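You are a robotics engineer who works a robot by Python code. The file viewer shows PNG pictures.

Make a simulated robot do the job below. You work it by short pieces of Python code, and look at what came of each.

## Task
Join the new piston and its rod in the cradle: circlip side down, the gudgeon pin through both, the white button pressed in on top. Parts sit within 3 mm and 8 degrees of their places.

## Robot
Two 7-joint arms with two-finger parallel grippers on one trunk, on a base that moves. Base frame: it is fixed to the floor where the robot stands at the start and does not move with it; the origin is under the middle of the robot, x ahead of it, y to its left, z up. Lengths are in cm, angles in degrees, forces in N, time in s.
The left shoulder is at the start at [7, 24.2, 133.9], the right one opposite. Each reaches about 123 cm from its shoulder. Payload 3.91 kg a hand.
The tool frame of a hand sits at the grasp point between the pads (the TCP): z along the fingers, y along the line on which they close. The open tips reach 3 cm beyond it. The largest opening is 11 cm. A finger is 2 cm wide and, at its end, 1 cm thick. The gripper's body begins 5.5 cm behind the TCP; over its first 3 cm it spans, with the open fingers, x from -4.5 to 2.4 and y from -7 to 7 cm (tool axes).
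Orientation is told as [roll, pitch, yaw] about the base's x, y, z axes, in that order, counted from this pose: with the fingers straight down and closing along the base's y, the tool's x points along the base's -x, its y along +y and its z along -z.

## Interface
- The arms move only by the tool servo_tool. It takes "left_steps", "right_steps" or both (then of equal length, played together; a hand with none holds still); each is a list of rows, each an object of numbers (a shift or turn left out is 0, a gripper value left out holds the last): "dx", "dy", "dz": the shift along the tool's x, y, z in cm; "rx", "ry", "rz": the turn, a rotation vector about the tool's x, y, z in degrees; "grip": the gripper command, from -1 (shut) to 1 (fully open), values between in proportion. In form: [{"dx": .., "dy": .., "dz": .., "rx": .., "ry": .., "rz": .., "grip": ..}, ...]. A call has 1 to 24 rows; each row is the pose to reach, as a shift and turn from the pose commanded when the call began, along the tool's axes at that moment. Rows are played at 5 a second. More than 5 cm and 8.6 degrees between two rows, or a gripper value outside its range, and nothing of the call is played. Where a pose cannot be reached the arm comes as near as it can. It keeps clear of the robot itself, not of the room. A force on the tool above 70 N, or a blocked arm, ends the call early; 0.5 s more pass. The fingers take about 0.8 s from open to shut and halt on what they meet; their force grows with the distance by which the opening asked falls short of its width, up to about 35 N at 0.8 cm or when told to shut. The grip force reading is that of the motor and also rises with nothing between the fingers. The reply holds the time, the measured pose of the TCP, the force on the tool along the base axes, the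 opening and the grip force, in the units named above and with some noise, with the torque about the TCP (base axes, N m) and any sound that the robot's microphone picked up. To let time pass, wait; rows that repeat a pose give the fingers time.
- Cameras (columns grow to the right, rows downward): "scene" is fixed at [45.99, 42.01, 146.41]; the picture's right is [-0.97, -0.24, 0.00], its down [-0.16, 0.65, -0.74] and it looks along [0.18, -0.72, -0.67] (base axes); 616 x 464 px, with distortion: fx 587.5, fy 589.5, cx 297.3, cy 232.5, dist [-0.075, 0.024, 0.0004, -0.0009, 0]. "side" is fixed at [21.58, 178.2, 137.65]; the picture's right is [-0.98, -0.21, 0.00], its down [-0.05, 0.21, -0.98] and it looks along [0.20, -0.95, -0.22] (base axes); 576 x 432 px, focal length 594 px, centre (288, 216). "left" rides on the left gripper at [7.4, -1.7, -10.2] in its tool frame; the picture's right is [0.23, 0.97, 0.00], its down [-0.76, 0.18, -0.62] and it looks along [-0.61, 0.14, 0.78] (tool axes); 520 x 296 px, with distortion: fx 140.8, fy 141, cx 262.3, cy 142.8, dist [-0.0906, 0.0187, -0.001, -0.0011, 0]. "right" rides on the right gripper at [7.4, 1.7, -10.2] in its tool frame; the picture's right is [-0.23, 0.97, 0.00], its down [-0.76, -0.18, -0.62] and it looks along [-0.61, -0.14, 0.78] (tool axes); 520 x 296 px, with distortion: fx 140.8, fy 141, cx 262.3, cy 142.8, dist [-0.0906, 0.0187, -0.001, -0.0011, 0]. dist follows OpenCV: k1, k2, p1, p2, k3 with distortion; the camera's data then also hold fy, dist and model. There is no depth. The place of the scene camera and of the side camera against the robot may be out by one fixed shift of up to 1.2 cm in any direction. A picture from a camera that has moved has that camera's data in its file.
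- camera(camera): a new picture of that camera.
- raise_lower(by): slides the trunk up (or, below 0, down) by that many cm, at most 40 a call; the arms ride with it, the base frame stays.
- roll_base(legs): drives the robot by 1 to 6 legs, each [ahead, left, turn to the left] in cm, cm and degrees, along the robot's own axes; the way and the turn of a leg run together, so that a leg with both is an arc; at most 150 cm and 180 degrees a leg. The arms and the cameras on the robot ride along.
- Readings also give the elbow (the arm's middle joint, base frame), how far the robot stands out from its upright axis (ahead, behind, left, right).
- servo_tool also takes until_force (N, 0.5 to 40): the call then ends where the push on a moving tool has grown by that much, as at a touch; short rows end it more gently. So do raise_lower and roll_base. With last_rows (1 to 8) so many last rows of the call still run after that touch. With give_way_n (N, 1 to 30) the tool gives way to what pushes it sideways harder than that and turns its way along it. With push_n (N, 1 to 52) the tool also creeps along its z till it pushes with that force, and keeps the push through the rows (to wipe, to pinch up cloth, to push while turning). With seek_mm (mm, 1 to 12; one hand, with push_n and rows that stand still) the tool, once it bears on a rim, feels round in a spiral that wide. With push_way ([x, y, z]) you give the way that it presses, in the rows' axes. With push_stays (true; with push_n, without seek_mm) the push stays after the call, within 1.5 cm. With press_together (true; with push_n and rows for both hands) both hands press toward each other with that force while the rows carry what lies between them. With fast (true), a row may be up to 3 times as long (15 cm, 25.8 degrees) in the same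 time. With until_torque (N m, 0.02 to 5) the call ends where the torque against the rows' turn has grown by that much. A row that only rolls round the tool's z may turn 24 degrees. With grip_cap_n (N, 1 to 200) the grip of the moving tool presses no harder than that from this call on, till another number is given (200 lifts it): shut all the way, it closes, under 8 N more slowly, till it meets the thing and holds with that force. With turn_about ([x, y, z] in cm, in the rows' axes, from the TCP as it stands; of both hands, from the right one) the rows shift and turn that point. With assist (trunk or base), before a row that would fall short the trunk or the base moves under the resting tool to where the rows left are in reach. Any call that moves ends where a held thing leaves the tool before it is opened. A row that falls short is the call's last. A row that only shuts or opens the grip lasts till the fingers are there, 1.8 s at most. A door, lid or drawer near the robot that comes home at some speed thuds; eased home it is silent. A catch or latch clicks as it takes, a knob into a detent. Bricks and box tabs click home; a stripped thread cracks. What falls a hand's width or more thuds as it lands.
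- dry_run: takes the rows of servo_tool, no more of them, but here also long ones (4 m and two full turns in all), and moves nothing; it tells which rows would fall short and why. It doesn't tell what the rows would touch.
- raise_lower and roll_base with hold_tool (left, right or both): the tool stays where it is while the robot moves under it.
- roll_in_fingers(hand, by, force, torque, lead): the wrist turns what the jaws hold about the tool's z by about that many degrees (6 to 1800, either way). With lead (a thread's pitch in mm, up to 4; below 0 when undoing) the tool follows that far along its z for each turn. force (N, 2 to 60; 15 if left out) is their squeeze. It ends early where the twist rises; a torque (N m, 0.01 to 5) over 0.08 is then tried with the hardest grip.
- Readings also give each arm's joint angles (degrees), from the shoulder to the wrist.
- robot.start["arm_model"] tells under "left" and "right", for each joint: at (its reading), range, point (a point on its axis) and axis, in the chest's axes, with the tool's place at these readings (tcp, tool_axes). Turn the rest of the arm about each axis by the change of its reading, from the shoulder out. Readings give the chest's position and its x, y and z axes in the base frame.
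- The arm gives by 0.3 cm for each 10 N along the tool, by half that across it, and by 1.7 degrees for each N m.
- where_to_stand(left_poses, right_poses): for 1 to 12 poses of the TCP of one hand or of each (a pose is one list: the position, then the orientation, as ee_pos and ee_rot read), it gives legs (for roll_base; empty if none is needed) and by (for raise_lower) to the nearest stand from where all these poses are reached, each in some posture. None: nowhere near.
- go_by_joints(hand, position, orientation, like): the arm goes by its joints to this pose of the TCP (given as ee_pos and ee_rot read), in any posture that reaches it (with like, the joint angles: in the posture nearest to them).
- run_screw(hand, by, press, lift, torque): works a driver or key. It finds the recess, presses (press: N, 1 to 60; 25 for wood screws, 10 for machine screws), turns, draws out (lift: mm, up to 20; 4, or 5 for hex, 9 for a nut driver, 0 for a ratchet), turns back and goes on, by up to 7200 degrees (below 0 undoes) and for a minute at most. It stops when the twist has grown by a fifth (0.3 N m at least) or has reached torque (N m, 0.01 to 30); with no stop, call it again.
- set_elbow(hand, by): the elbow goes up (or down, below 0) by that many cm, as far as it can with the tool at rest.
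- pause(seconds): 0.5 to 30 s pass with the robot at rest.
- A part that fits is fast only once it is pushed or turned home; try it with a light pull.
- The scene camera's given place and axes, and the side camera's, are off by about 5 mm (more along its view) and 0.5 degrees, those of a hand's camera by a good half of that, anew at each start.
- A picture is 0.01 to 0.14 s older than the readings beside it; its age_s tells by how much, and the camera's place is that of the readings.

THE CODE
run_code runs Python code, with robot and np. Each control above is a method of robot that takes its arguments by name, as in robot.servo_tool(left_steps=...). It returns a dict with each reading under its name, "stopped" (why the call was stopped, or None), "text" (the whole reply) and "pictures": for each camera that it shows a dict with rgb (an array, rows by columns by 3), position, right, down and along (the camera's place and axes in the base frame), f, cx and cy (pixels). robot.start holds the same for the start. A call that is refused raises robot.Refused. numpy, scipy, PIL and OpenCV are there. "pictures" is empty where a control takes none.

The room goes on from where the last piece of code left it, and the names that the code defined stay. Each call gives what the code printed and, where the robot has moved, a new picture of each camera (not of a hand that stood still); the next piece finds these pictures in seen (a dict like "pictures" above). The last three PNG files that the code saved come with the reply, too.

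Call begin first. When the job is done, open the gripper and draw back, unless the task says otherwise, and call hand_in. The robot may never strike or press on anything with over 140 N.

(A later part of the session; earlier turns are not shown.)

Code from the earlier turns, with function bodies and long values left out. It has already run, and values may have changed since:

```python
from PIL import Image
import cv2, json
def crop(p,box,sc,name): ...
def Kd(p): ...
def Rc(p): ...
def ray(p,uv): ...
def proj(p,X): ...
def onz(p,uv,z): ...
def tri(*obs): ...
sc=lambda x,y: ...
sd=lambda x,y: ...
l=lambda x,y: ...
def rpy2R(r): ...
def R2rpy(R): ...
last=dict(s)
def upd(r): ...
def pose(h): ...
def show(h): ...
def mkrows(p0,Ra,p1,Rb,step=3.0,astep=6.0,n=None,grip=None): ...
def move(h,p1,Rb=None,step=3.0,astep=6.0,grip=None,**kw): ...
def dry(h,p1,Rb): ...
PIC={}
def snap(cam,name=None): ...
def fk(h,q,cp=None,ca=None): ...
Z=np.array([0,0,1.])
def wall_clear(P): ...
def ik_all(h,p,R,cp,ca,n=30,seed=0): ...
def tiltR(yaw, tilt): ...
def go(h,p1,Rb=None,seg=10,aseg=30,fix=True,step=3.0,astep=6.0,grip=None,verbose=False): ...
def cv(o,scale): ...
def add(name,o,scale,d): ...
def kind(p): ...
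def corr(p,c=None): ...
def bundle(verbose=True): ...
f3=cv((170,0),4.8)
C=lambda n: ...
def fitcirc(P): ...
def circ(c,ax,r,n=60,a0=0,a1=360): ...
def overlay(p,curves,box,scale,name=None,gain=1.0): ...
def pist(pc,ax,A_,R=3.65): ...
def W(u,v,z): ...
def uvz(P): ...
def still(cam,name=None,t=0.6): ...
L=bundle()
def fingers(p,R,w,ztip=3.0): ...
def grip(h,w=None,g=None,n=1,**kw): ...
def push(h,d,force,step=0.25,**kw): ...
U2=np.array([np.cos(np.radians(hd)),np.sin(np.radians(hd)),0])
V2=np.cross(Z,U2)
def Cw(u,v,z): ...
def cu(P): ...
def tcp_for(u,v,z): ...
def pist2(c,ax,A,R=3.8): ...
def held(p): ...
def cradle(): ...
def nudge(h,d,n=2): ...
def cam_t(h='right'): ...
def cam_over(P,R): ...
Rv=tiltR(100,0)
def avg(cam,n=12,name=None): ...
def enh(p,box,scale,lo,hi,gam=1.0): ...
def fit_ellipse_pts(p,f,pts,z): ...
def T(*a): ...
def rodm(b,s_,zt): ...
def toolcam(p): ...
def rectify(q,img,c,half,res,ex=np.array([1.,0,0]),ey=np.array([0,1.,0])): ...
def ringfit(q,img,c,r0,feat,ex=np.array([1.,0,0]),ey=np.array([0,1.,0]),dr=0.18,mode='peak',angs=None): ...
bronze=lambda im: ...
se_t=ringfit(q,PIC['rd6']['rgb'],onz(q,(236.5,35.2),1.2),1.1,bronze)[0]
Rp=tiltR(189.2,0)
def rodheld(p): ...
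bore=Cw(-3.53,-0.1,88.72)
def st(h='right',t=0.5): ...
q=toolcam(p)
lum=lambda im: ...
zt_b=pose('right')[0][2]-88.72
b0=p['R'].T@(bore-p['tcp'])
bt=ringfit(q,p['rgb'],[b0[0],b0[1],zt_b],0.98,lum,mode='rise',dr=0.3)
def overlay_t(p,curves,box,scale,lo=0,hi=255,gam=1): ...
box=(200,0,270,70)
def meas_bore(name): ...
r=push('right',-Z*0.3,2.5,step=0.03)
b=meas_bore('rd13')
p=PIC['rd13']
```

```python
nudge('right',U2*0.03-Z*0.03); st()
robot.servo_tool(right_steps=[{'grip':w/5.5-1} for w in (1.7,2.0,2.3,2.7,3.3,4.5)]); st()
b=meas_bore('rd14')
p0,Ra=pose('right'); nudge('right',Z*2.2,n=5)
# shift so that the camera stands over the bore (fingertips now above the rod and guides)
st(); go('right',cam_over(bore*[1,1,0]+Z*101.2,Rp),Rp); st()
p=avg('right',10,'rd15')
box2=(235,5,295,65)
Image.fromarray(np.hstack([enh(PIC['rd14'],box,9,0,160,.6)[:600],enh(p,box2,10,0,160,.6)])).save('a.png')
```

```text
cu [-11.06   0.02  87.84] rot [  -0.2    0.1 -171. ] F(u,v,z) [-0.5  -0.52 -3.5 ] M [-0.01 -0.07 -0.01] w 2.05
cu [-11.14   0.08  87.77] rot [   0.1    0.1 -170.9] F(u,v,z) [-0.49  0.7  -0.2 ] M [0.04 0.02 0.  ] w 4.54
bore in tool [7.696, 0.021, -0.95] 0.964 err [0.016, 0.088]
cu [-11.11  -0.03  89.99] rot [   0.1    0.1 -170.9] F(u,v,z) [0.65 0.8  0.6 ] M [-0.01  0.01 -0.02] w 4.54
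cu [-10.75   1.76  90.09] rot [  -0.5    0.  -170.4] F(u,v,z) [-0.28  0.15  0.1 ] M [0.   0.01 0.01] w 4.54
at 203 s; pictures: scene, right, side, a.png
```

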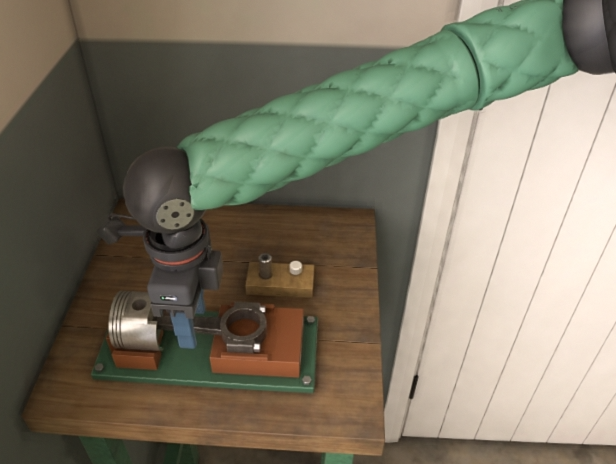

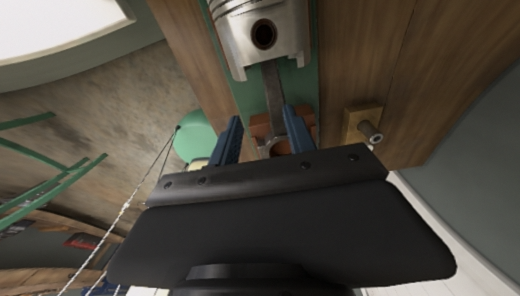

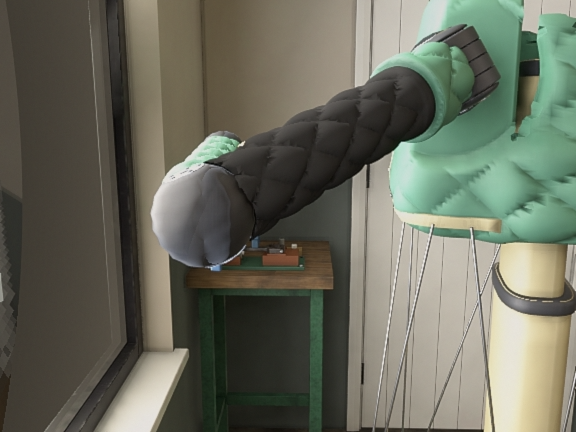

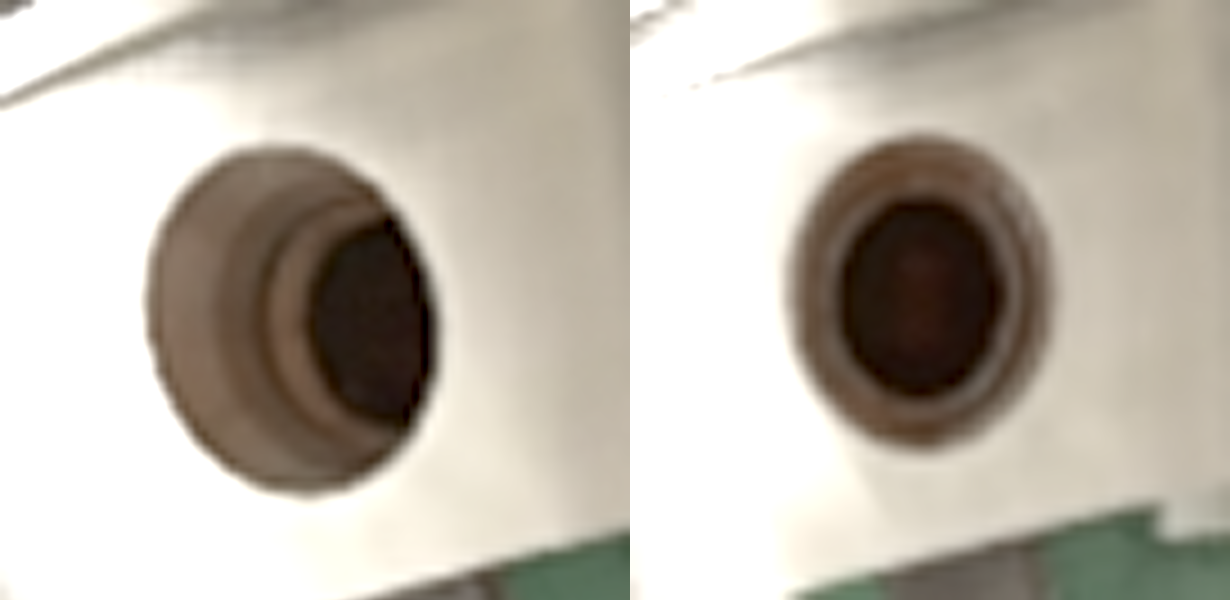

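```python
for n in ['rd15','rd14','rd13','rd11','v1a']:
    b=ringfit(C(n),PIC[n]['rgb'],bore,0.96,lum,mode='rise',dr=0.3); print(n,cu(b[0]).round(2),round(b[1],3))
go('right',Cw(-12,0,96),Rp); go('right',Cw(-12,-6,96),tiltR(100,0)); R10=tiltR(10,0)
go('right',Cw(-13,-11.5,95),R10)
go('right',Cw(-13,-13.5,89),R10); st()
p=avg('right',4,'pn1')
pin0=L['pin'].copy(); but0=L['button'].copy()
overlay(p,[circ(pin0,Z,.95),circ(but0,Z,.95)],(180,0,340,120),7,'a.png')
go('right',pin0*[1,1,0]+Z*90,R10); st()
p=avg('right',4,'pn2')
overlay(p,[circ(pin0,Z,.95),circ(but0,Z,.95)],(180,30,340,150),7,'b.png')
```

```text
rd15 [-3.47 -0.01 88.72] 0.965
rd14 [-3.41 -0.09 88.72] 0.963
rd13 [-3.44 -0.09 88.72] 0.955
rd11 [-3.34  0.   88.72] 0.973
v1a [-3.69 -0.18 88.72] 0.859
cu [-13.07 -13.48  89.03] rot [-0.1 -0.2  9.8] F(u,v,z) [-0.18  0.13  1.3 ] M [ 0.01 -0.01  0.01] w 4.54
cu [-18.47 -12.99  89.9 ] rot [ 0.   0.2 10.5] F(u,v,z) [-0.86 -0.26 -0.2 ] M [ 0.03 -0.02 -0.01] w 4.54
at 217 s; pictures: scene, right, side, a.png, b.png
```

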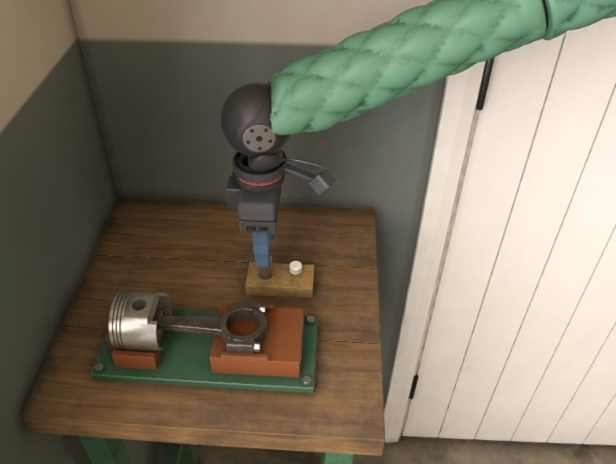

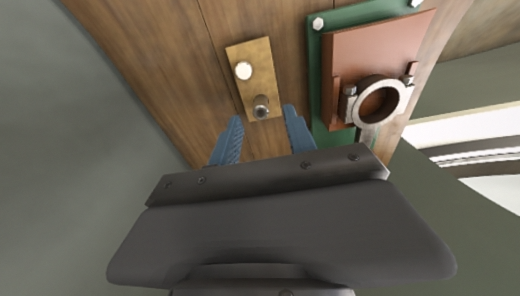

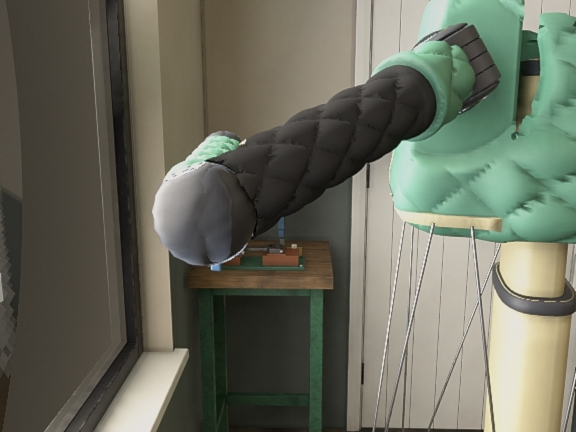

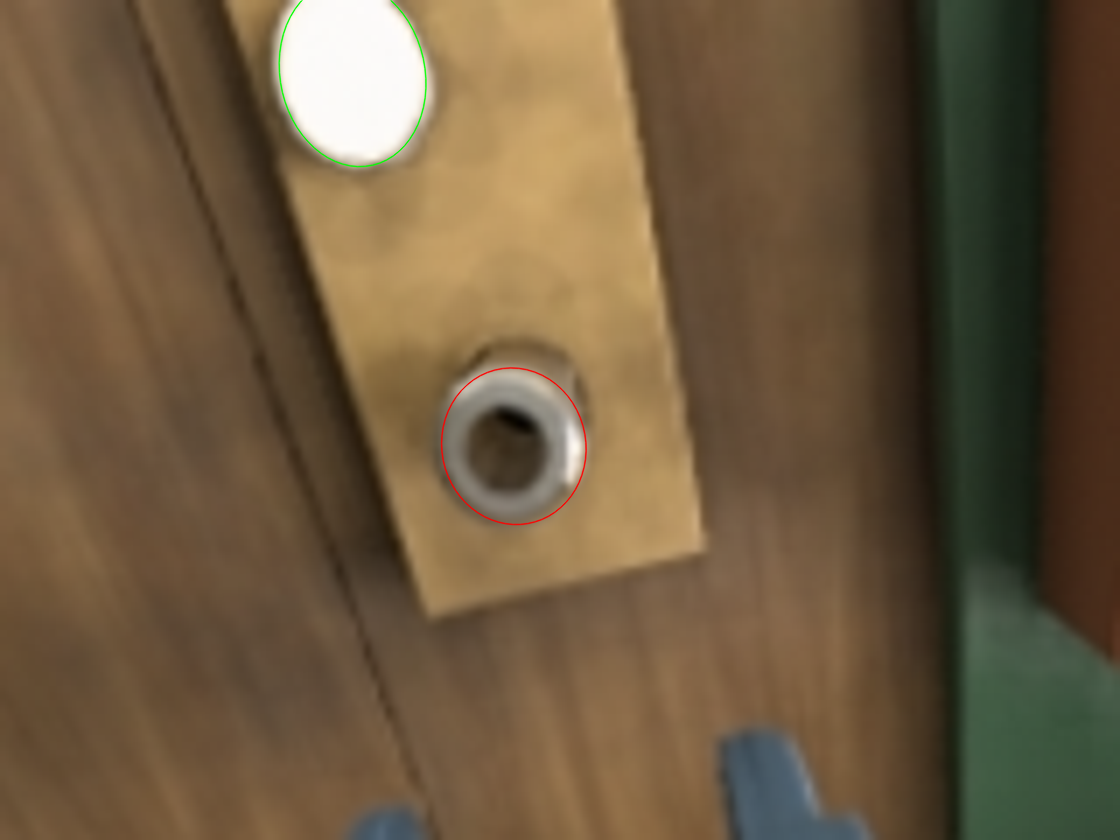

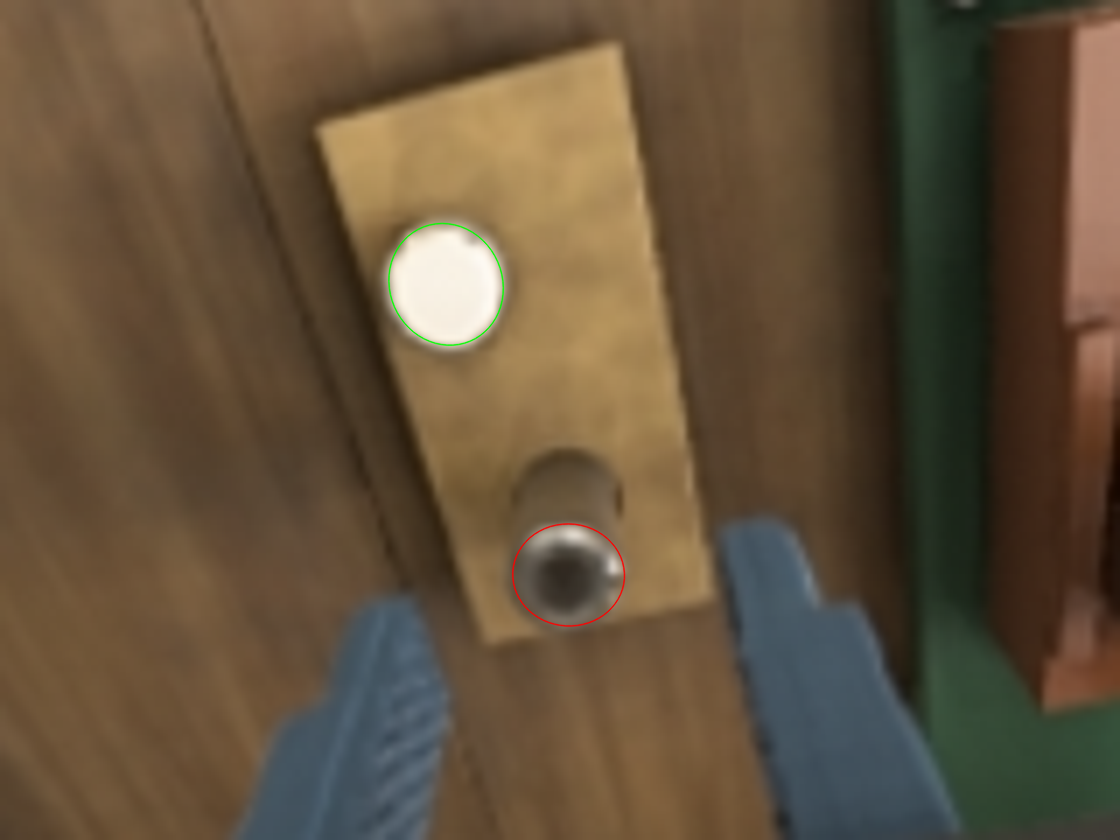

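```python
fa=cv((180,0),7); fb2=cv((180,30),7)
X,e=tri((C('pn1'),fa(507,449)),(C('pn2'),fb2(565,577)),(C('p4'),cv((160,0),5)(241,472)),(C('p3'),f3(921,387))); print(cu(X),e,cu(pin0)); pin1=X
go('right',pin1*[1,1,0]+Z*87.0,R10,step=1); st()
p=avg('right',4,'pn3')
grip('right',w=2.8); grip('right',g=-1,n=3,grip_cap_n=25); st()
p=avg('right',4,'pn4'); pp0,pR0=pose('right')
r=push('right',Z*3.0,8,step=0.15); print(r['stopped']); st()
nudge('right',Z*4,n=4); st()
p=avg('right',4,'pn5'); PIC['sc12']=avg('scene',4)
bx=(230,80,300,160)
Image.fromarray(np.hstack([enh(PIC[n],bx,6,0,220,.8) for n in('pn3','pn4','pn5')])).save('a.png')
Image.fromarray(enh(PIC['sc12'],(225,205,325,305),9,0,220,.8)).save('b.png')
```

```text
[-18.29 -12.97  85.67] [0.06, 0.06, 0.15, 0.08] [-18.33 -12.91  85.6 ]
cu [-18.52 -12.94  86.92] rot [ 0.  0. 10.] F(u,v,z) [0.01 1.22 0.  ] M [ 0.03  0.02 -0.04] w 4.54
cu [-18.53 -13.    86.93] rot [-0.2  0.1  9.8] F(u,v,z) [ 0.22 -1.05  0.  ] M [-0.04 -0.   -0.01] w 1.79
None
cu [-18.39 -12.83  90.08] rot [-0.2  0.2  9.9] F(u,v,z) [ 0.38  0.44 -0.3 ] M [ 0.    0.   -0.03] w 1.79
cu [-18.4  -12.72  94.02] rot [-0.2  0.2  9.9] F(u,v,z) [ 0.56 -0.3  -0.8 ] M [0.02 0.03 0.  ] w 1.79
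at 228 s; pictures: scene, right, side, a.png, b.png
```

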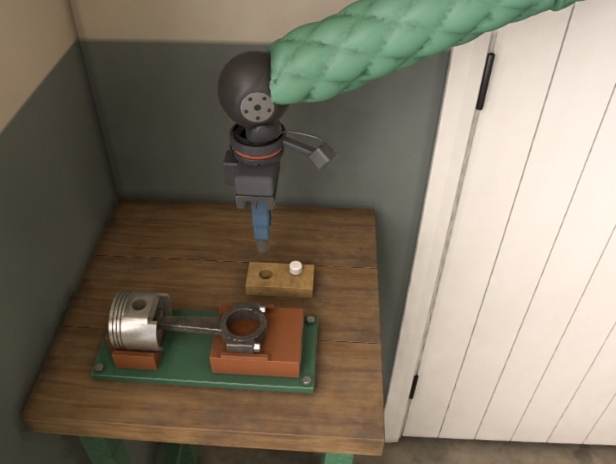

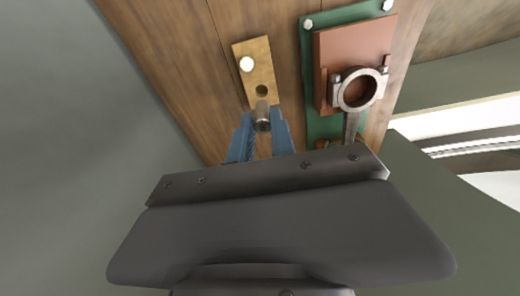

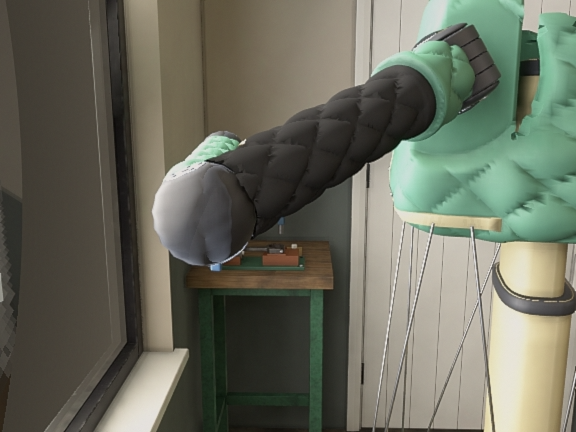

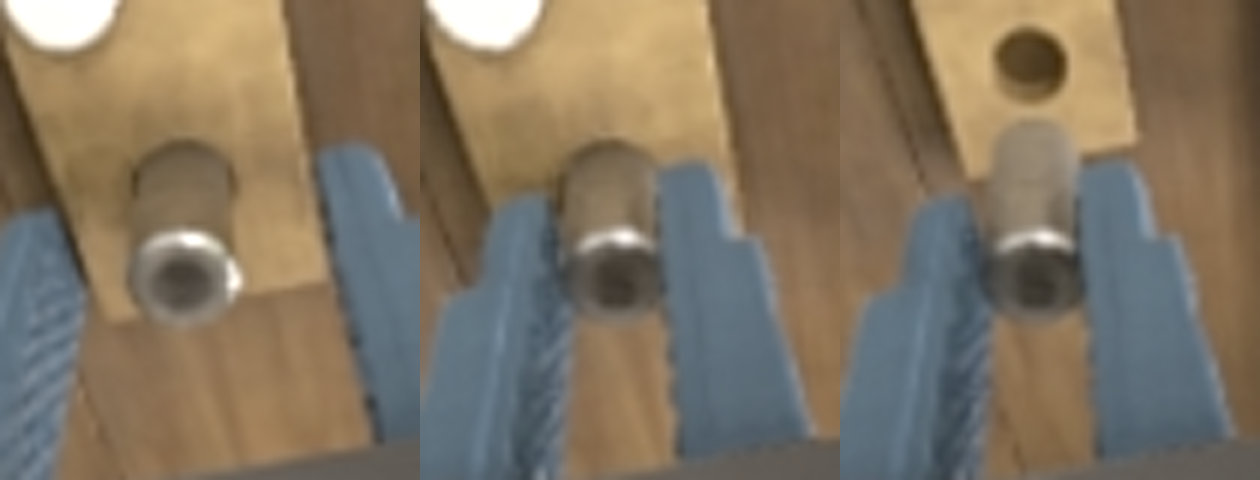

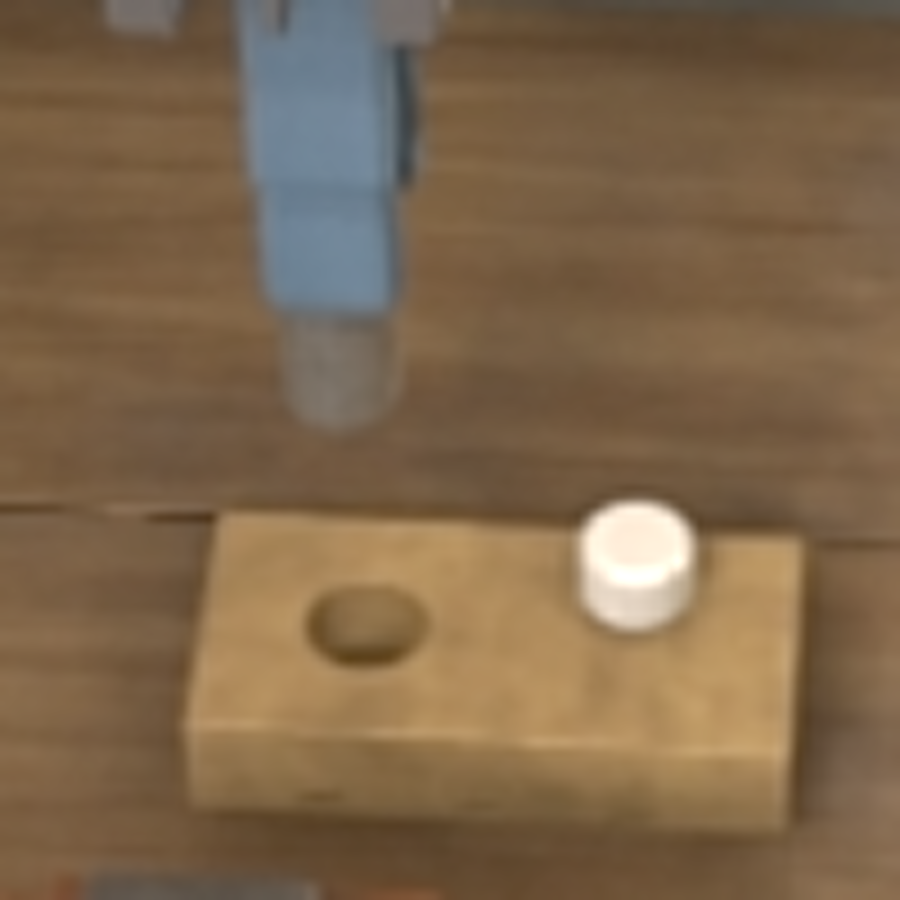

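```python
p=PIC['pn5']; q=toolcam(p); fp=cv((230,80),6)
pt=onz(q,fp(1033-840,279),1.28); print('top',pt)
for Lp in (4.6,4.8,5.0,5.2,5.4):
    uv=proj(q,circ(pt+Z*(Lp-.12),Z,.92)); print(Lp,(uv[:,1].min()-80+.5)*6-.5,(uv[uv[:,1].argmin(),0]-230+.5)*6-.5+840)
bore=Cw(-3.47,-0.07,88.72)
go('right',Cw(-16,-10,99),R10); go('right',bore*[1,1,0]+Z*99,R10)
go('right',bore*[1,1,0]-R10@(pt*[1,1,0])+Z*96.2,R10,step=1); st()
p=avg('right',6,'pn6'); PIC['sc13']=avg('scene',6)
pinc=lambda Lp:[circ(pt,Z,.92),circ(pt+Z*Lp,Z,.92)]
b0=p['R'].T@(bore-p['tcp']); print(b0)
bx=(235,75,295,145)
Image.fromarray(np.hstack([enh(p,bx,10,0,255,.9),overlay_t(p,pinc(4.9)+[circ(b0,Z,.96)],bx,10,0,255,.9)])).save('a.png')
overlay(PIC['sc13'],[c@p['R'].T+p['tcp'] for c in pinc(4.9)]+[circ(bore,Z,.96)],(100,255,180,335),11,'b.png',1.2)
```

```text
top [-0.03 -0.04  1.28]
4.6 123.33906175363347 1033.6897375228223
4.8 119.5971334445976 1033.7486062388318
5.0 115.92463533782035 1033.806365585611
5.2 112.31968683825724 1033.8630459639226
5.4 108.78047333733062 1033.9186766972864
cu [-3.59  0.14 96.09] rot [-0.1  0.1 10.4] F(u,v,z) [ 0.31  0.05 -1.7 ] M [-0.02  0.01  0.01] w 1.78
[-0.13 -0.2   7.37]
at 236 s; pictures: scene, right, side, a.png, b.png
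```

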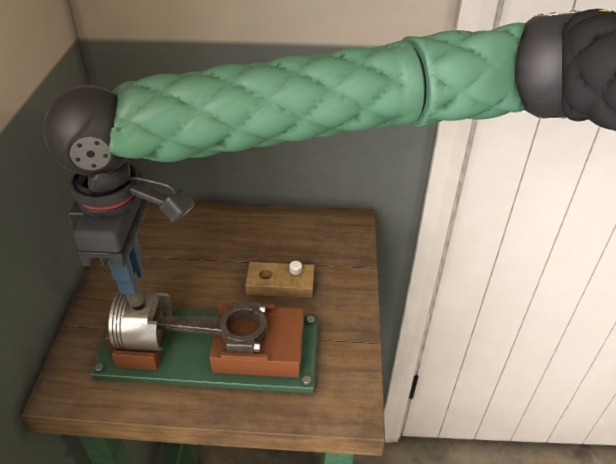

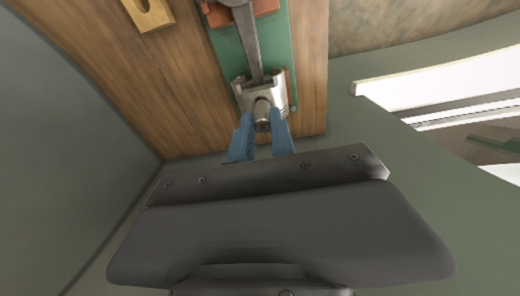

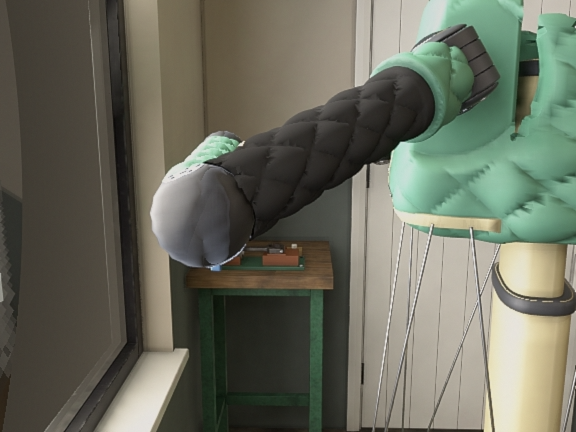

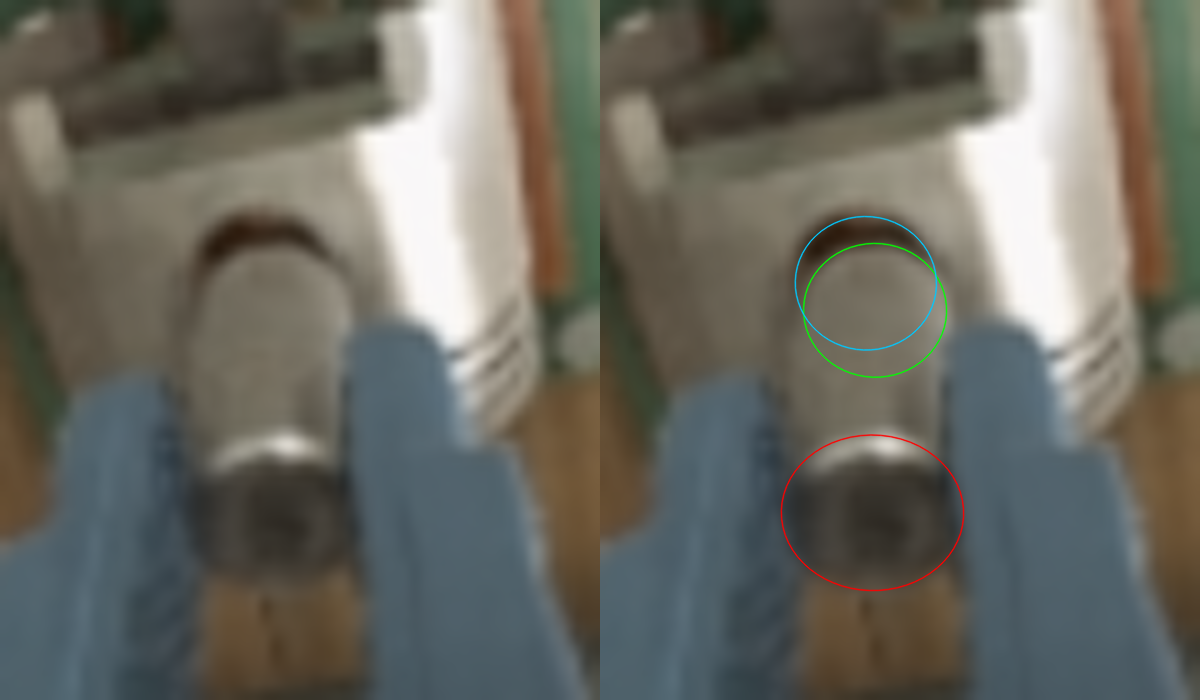

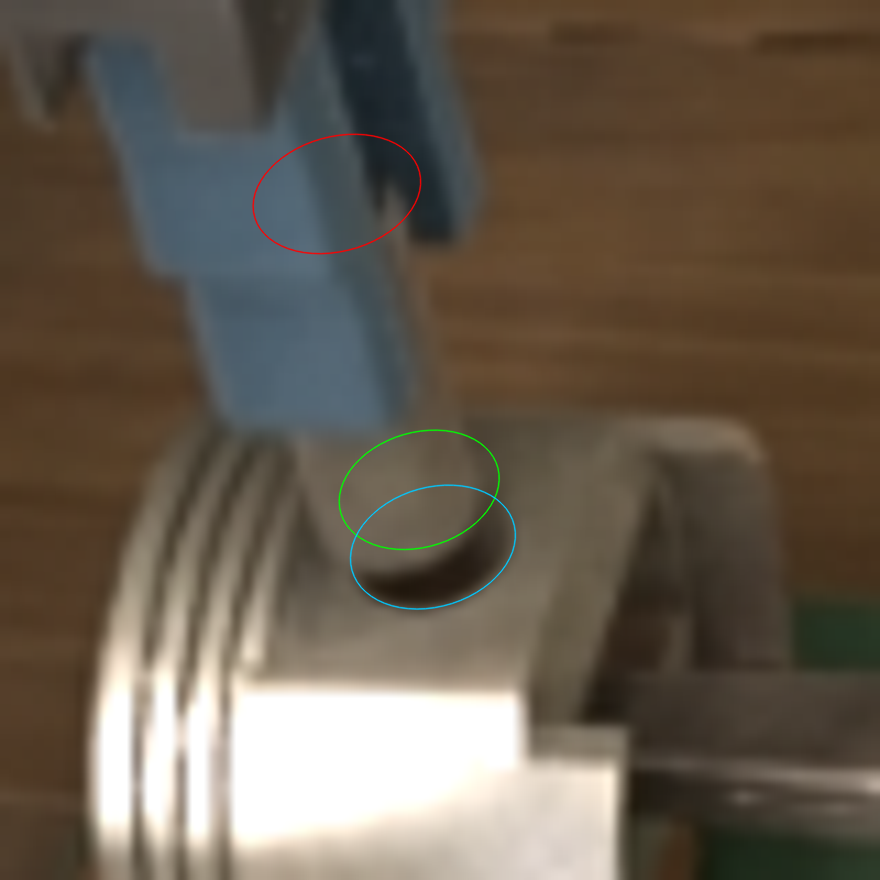

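```python
nudge('right',-U2*0.16-V2*0.19-Z*0.45,n=4); st()
p=avg('right',8,'pn7'); PIC['sc14']=avg('scene',8)
Image.fromarray(np.hstack([enh(p,(242,85,282,130),15,20,200,.9),enh(PIC['sc14'],(118,275,158,320),15,20,170,.9)])).save('a.png')
```

```text
cu [-3.76 -0.26 95.75] rot [-0.1  0.1 10.4] F(u,v,z) [-0.92  0.57 -0.7 ] M [-0.   -0.01 -0.01] w 1.78
at 238 s; pictures: scene, right, side, a.png
```

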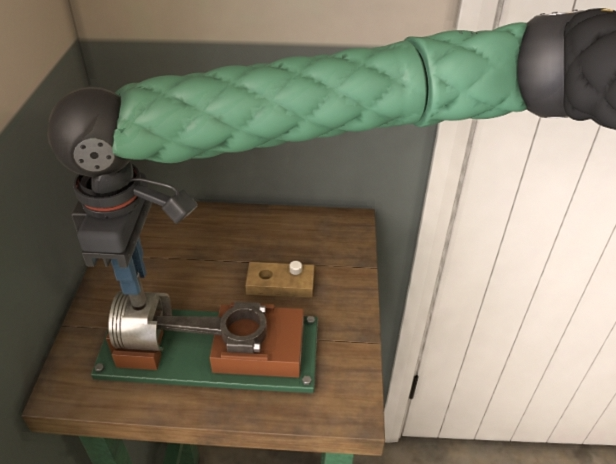

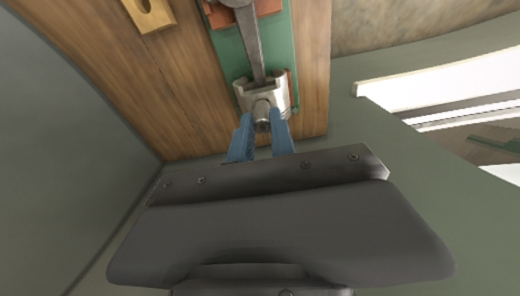

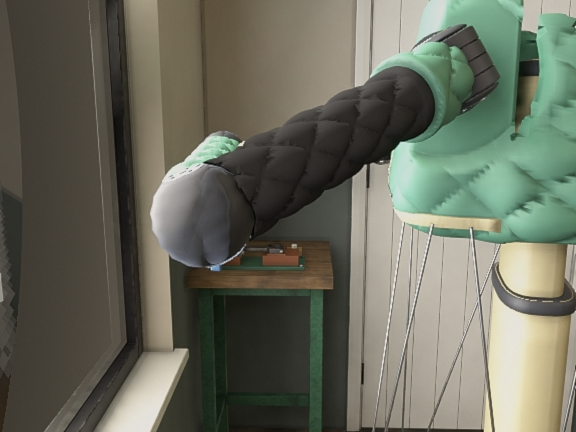

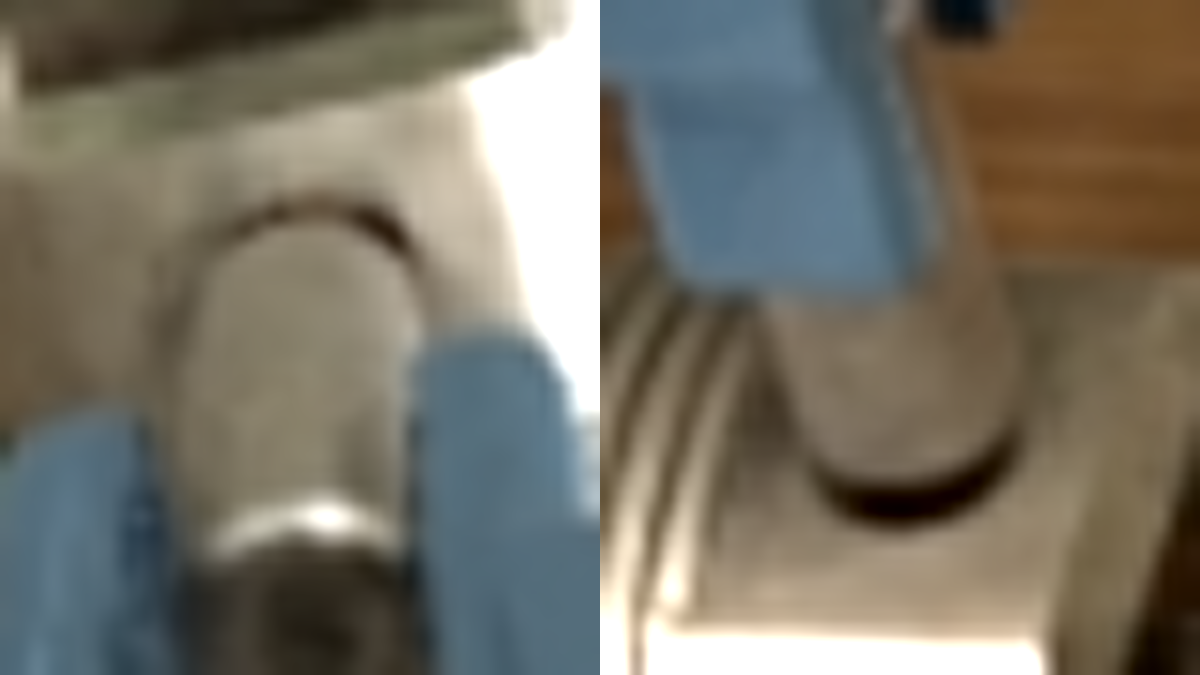

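```python
nudge('right',V2*0.04)
r=push('right',-Z*1.6,4,step=0.07); print(r['stopped']); st()
p=avg('right',4,'pn8'); PIC['sc15']=avg('scene',4)
Image.fromarray(np.hstack([enh(p,(242,85,282,130),15,20,200,.9),enh(PIC['sc15'],(118,275,158,320),15,20,170,.9)])).save('a.png')
```

```text
None
cu [-3.63 -0.02 94.21] rot [ 0.   0.2 10.4] F(u,v,z) [-1.1   0.09 -1.  ] M [0.03 0.1  0.  ] w 1.78
at 244 s; pictures: scene, right, side, a.png
```

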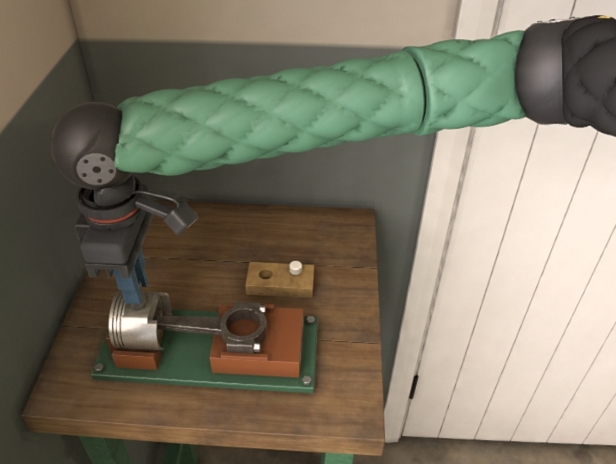

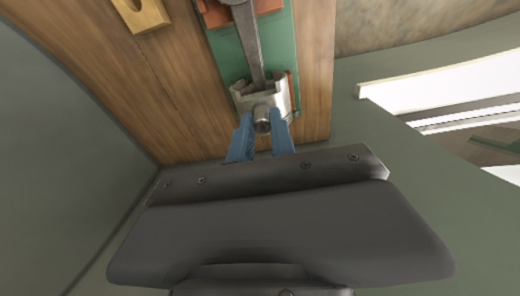

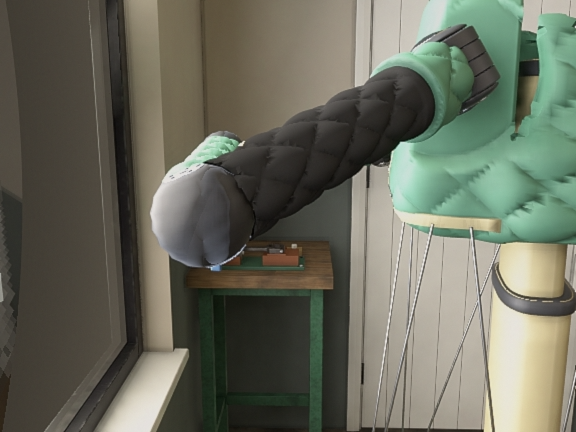

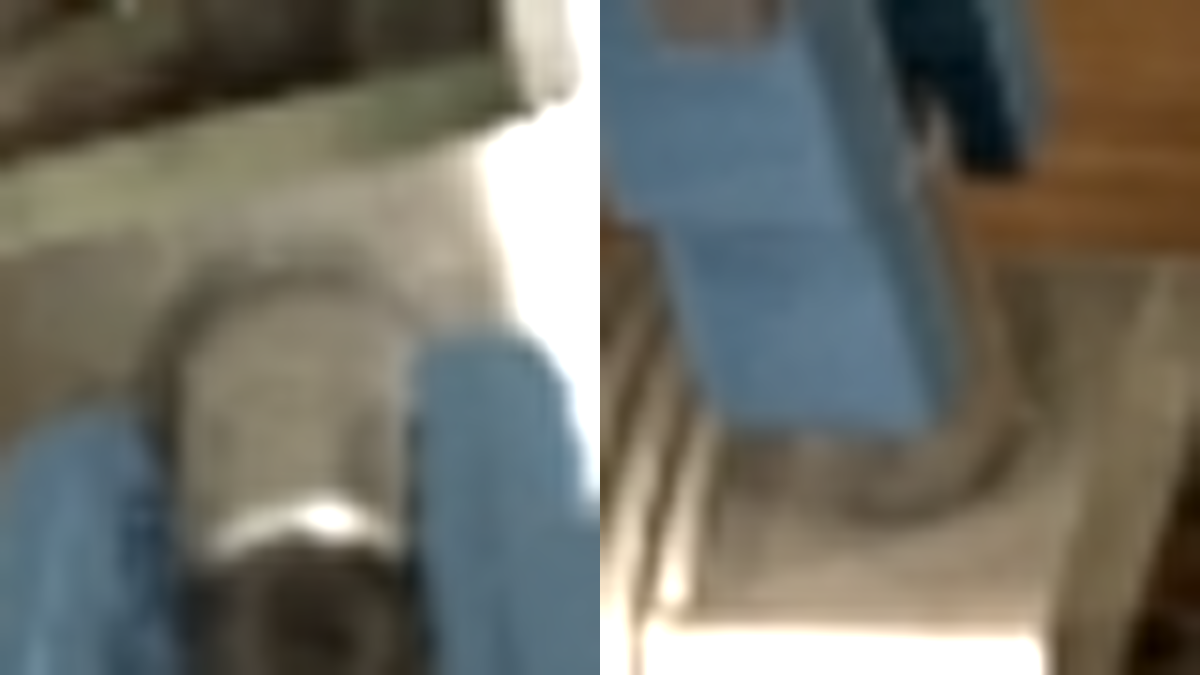

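```python
nudge('right',-U2*0.03)
r=push('right',-Z*1.2,5,step=0.07); print(r['stopped']); st()
if not r['stopped']:
    r=push('right',-Z*(pose('right')[0][2]-91.95),5,step=0.07); print(r['stopped']); st()
p=avg('right',4,'pn9'); PIC['sc16']=avg('scene',4)
Image.fromarray(np.hstack([enh(p,(232,75,292,142),10,20,230,.9),enh(PIC['sc16'],(105,275,185,342),10,20,200,.9)])).save('a.png')
```

```text
None
cu [-3.8  -0.1  93.04] rot [ 0.   0.  10.4] F(u,v,z) [ 0.14  1.4  -1.2 ] M [ 0.04 -0.03  0.01] w 1.78
stopped in row 5 (right hand): the force on the tool changed by as much as was asked; the commanded pose now lies on the row's line, as far along as the tool got
cu [-3.84 -0.11 92.9 ] rot [-0.1  0.  10.4] F(u,v,z) [0.22 0.67 0.5 ] M [ 0.04 -0.01  0.  ] w 1.78
at 251 s; pictures: scene, right, side, a.png
```

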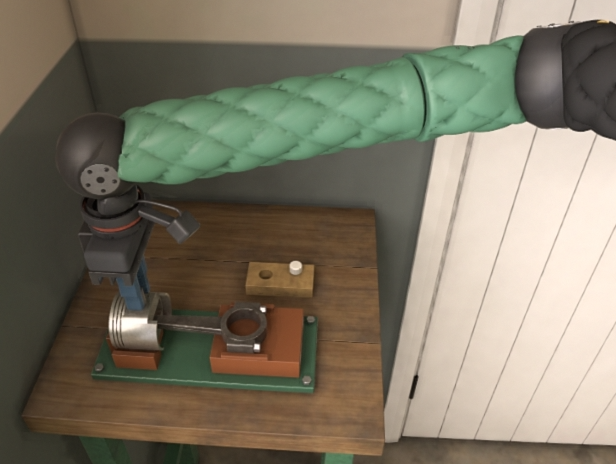

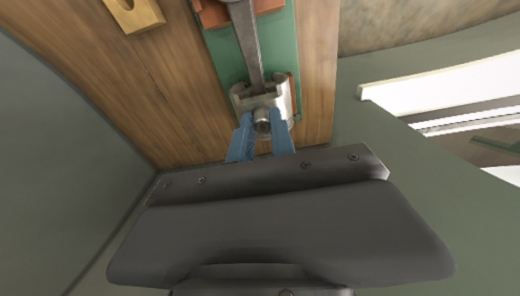

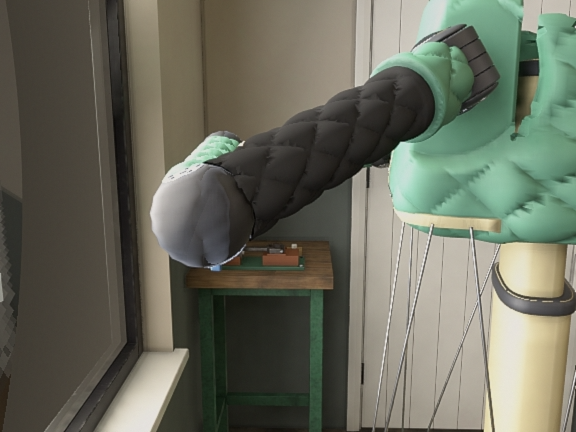

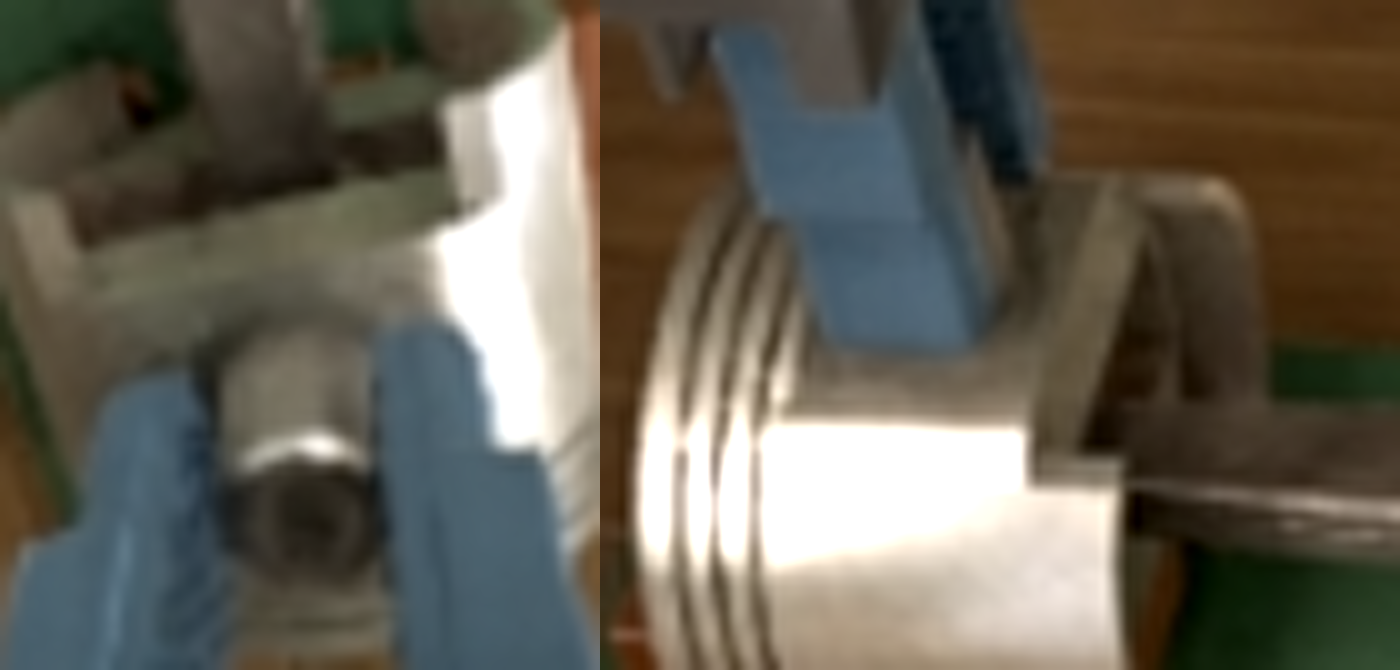

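```python
for i in range(6):
    nudge('right',-Z*0.08); st()
    if last['right_ft_force'][2]>11: break
```

```text
cu [-3.83 -0.16 92.89] rot [ 0.1  0.  10.4] F(u,v,z) [0.83 3.   2.4 ] M [ 0.14 -0.02  0.02] w 1.78
cu [-3.76 -0.15 92.82] rot [ 0.1  0.  10.4] F(u,v,z) [ 1.14  1.83 -0.6 ] M [ 0.11 -0.01  0.04] w 1.78
cu [-3.81 -0.18 92.63] rot [ 0.   0.  10.4] F(u,v,z) [ 0.8   1.69 -0.2 ] M [ 0.08 -0.02 -0.02] w 1.78
cu [-3.8  -0.17 92.62] rot [ 0.   0.  10.4] F(u,v,z) [ 0.38  1.56 -0.9 ] M [ 0.1  -0.01  0.02] w 1.78
cu [-3.8  -0.17 92.62] rot [ 0.   0.  10.4] F(u,v,z) [ 0.06  0.9  -0.2 ] M [ 0.07 -0.   -0.01] w 1.78
cu [-3.8  -0.18 92.57] rot [ 0.2  0.1 10.4] F(u,v,z) [-0.64  2.14 -0.1 ] M [ 0.17 -0.03  0.04] w 1.78
at 257 s; pictures: scene, right, side
```

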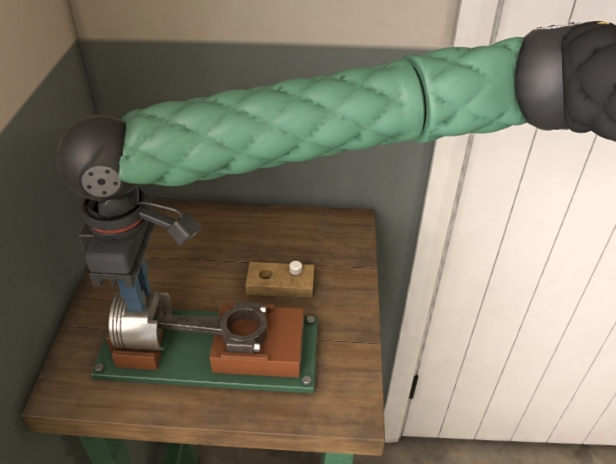

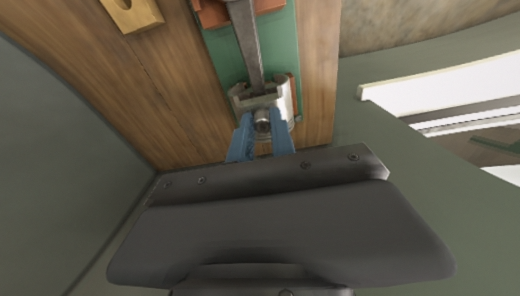

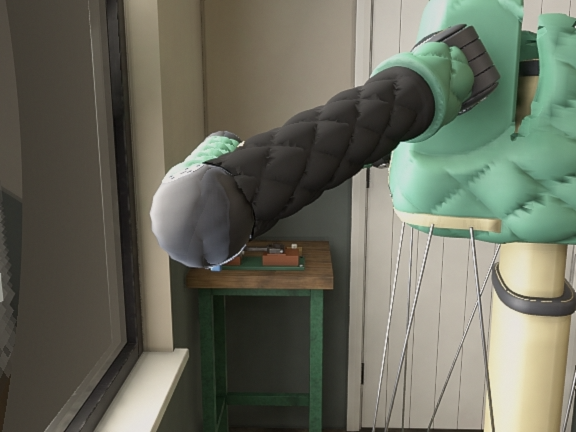

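```python
nudge('right',V2*0.05)
r=push('right',-Z*0.62,6,step=0.06); print(r['stopped']); st()
r=robot.servo_tool(right_steps=[{'grip':w/5.5-1} for w in (1.5,1.8,2.1,2.5,3.0,3.0)]); upd(r); print(r['text'][-300:]); st()
p=avg('right',4,'pn10')
nudge('right',Z*3,n=4); st()
p=avg('right',4,'pn11');PIC['sc17']=avg('scene',4)
Image.fromarray(np.hstack([enh(PIC['pn10'],(232,75,292,142),7,20,230,.9),enh(p,(232,75,292,142),7,20,230,.9),enh(PIC['sc17'],(105,275,185,342),7,20,200,.9)])).save('a.png')
```

```text
None
cu [-3.82 -0.05 91.78] rot [ 0.  -0.1 10.4] F(u,v,z) [0.43 0.74 0.7 ] M [-0.02 -0.01  0.03] w 1.78
rn about the tool's z of: [180.0, -190.0]
trunk travel left (down, up): [-84.4, 9.6]
robot x, y, heading: [8.98, 49.75, 0.5]
stands out: [74.3, 27.0, 75.3, 80.4]
chest position: [9.78, 49.22, 139.81]
chest axes: [[1.0, 0.0065, -0.0073], [-0.0065, 1.0, 0.0013], [0.0073, -0.0012, 1.0]]
stops so far: 1
cu [-3.72 -0.15 91.86] rot [ 0.1  0.2 10.4] F(u,v,z) [-1.11 -0.52 -0.1 ] M [ 0.02  0.01 -0.04] w 2.94
cu [-3.82 -0.03 94.91] rot [ 0.1  0.2 10.4] F(u,v,z) [-0.66 -0.29  0.5 ] M [-0.03  0.01  0.02] w 2.94
at 265 s; pictures: scene, right, side, a.png
```

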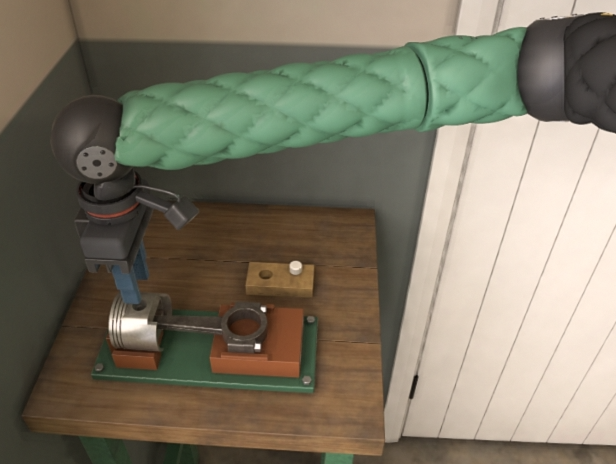

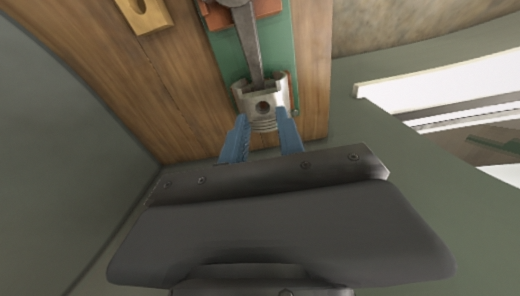

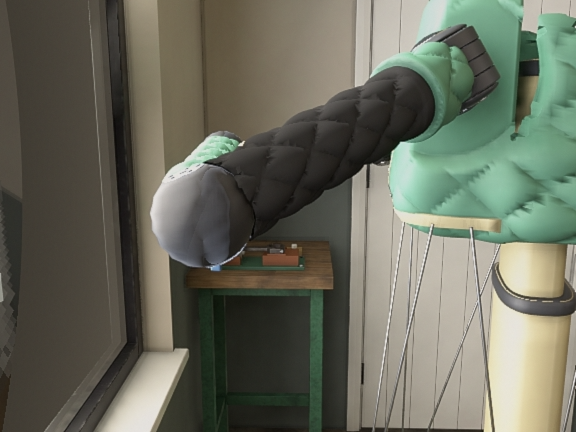

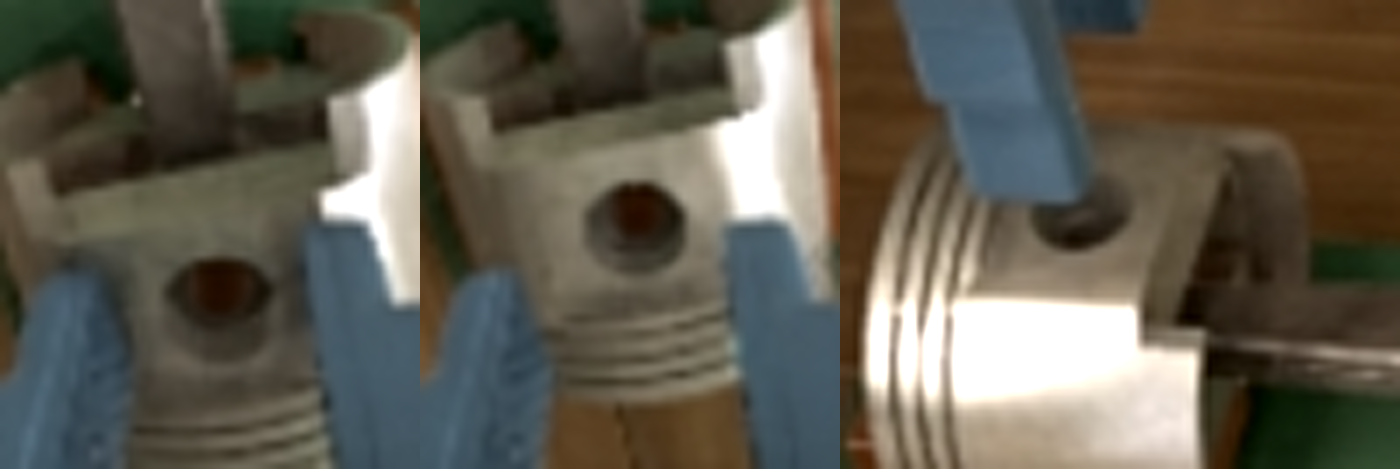

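```python
grip('right',w=9)
go('right',Cw(-3.5,3,95),tiltR(60,0)); go('right',cam_over(Cw(-3.5,0,104),Rv),Rv)
go('right',cam_over(Cw(-3.5,0,97.5),Rv),Rv); st(); pA=avg('right',8,'d1')
go('right',cam_over(Cw(-3.5,-0.5,101),Rv),Rv); go('right',cam_over(Cw(-3.5,-5,102.7),Rv),Rv); st(); pB=avg('right',8,'d2')
for n in['d1','d2']:
    b=ringfit(C(n),PIC[n]['rgb'],bore,0.96,lum,mode='rise',dr=0.3); print(n,cu(b[0]).round(2),round(b[1],3),b[2:])
ims=[]
for n in['d1','d2']:
    im,t=rectify(C(n),PIC[n]['rgb'],bore,1.5,0.005,U2,V2); ims.append((np.clip(im/im.max(),0,1)**.7*255).astype(np.uint8))
Image.fromarray(np.hstack(ims)).save('a.png'); print(cu(C('d1')['position']),cu(C('d2')['position']))
```

```text
cu [-1.83  7.35 86.65] rot [  0.    0.3 100.2] F(u,v,z) [-0.39  0.07  0.2 ] M [-0.04 -0.01 -0.03] w 8.96
cu [-1.87  2.29 91.75] rot [ -0.3   0.  100.2] F(u,v,z) [-0.17 -0.38 -0.2 ] M [-0.04 -0.   -0.01] w 8.96
d1 [-3.6  -0.01 88.72] 0.933 (50, np.float64(0.03289957379599063))
d2 [-3.53 -0.05 88.72] 0.95 (58, np.float64(0.060140111801171216))
[-3.47  0.25 97.49] [ -3.53  -4.98 102.65]
at 277 s; pictures: scene, right, side, a.png
```

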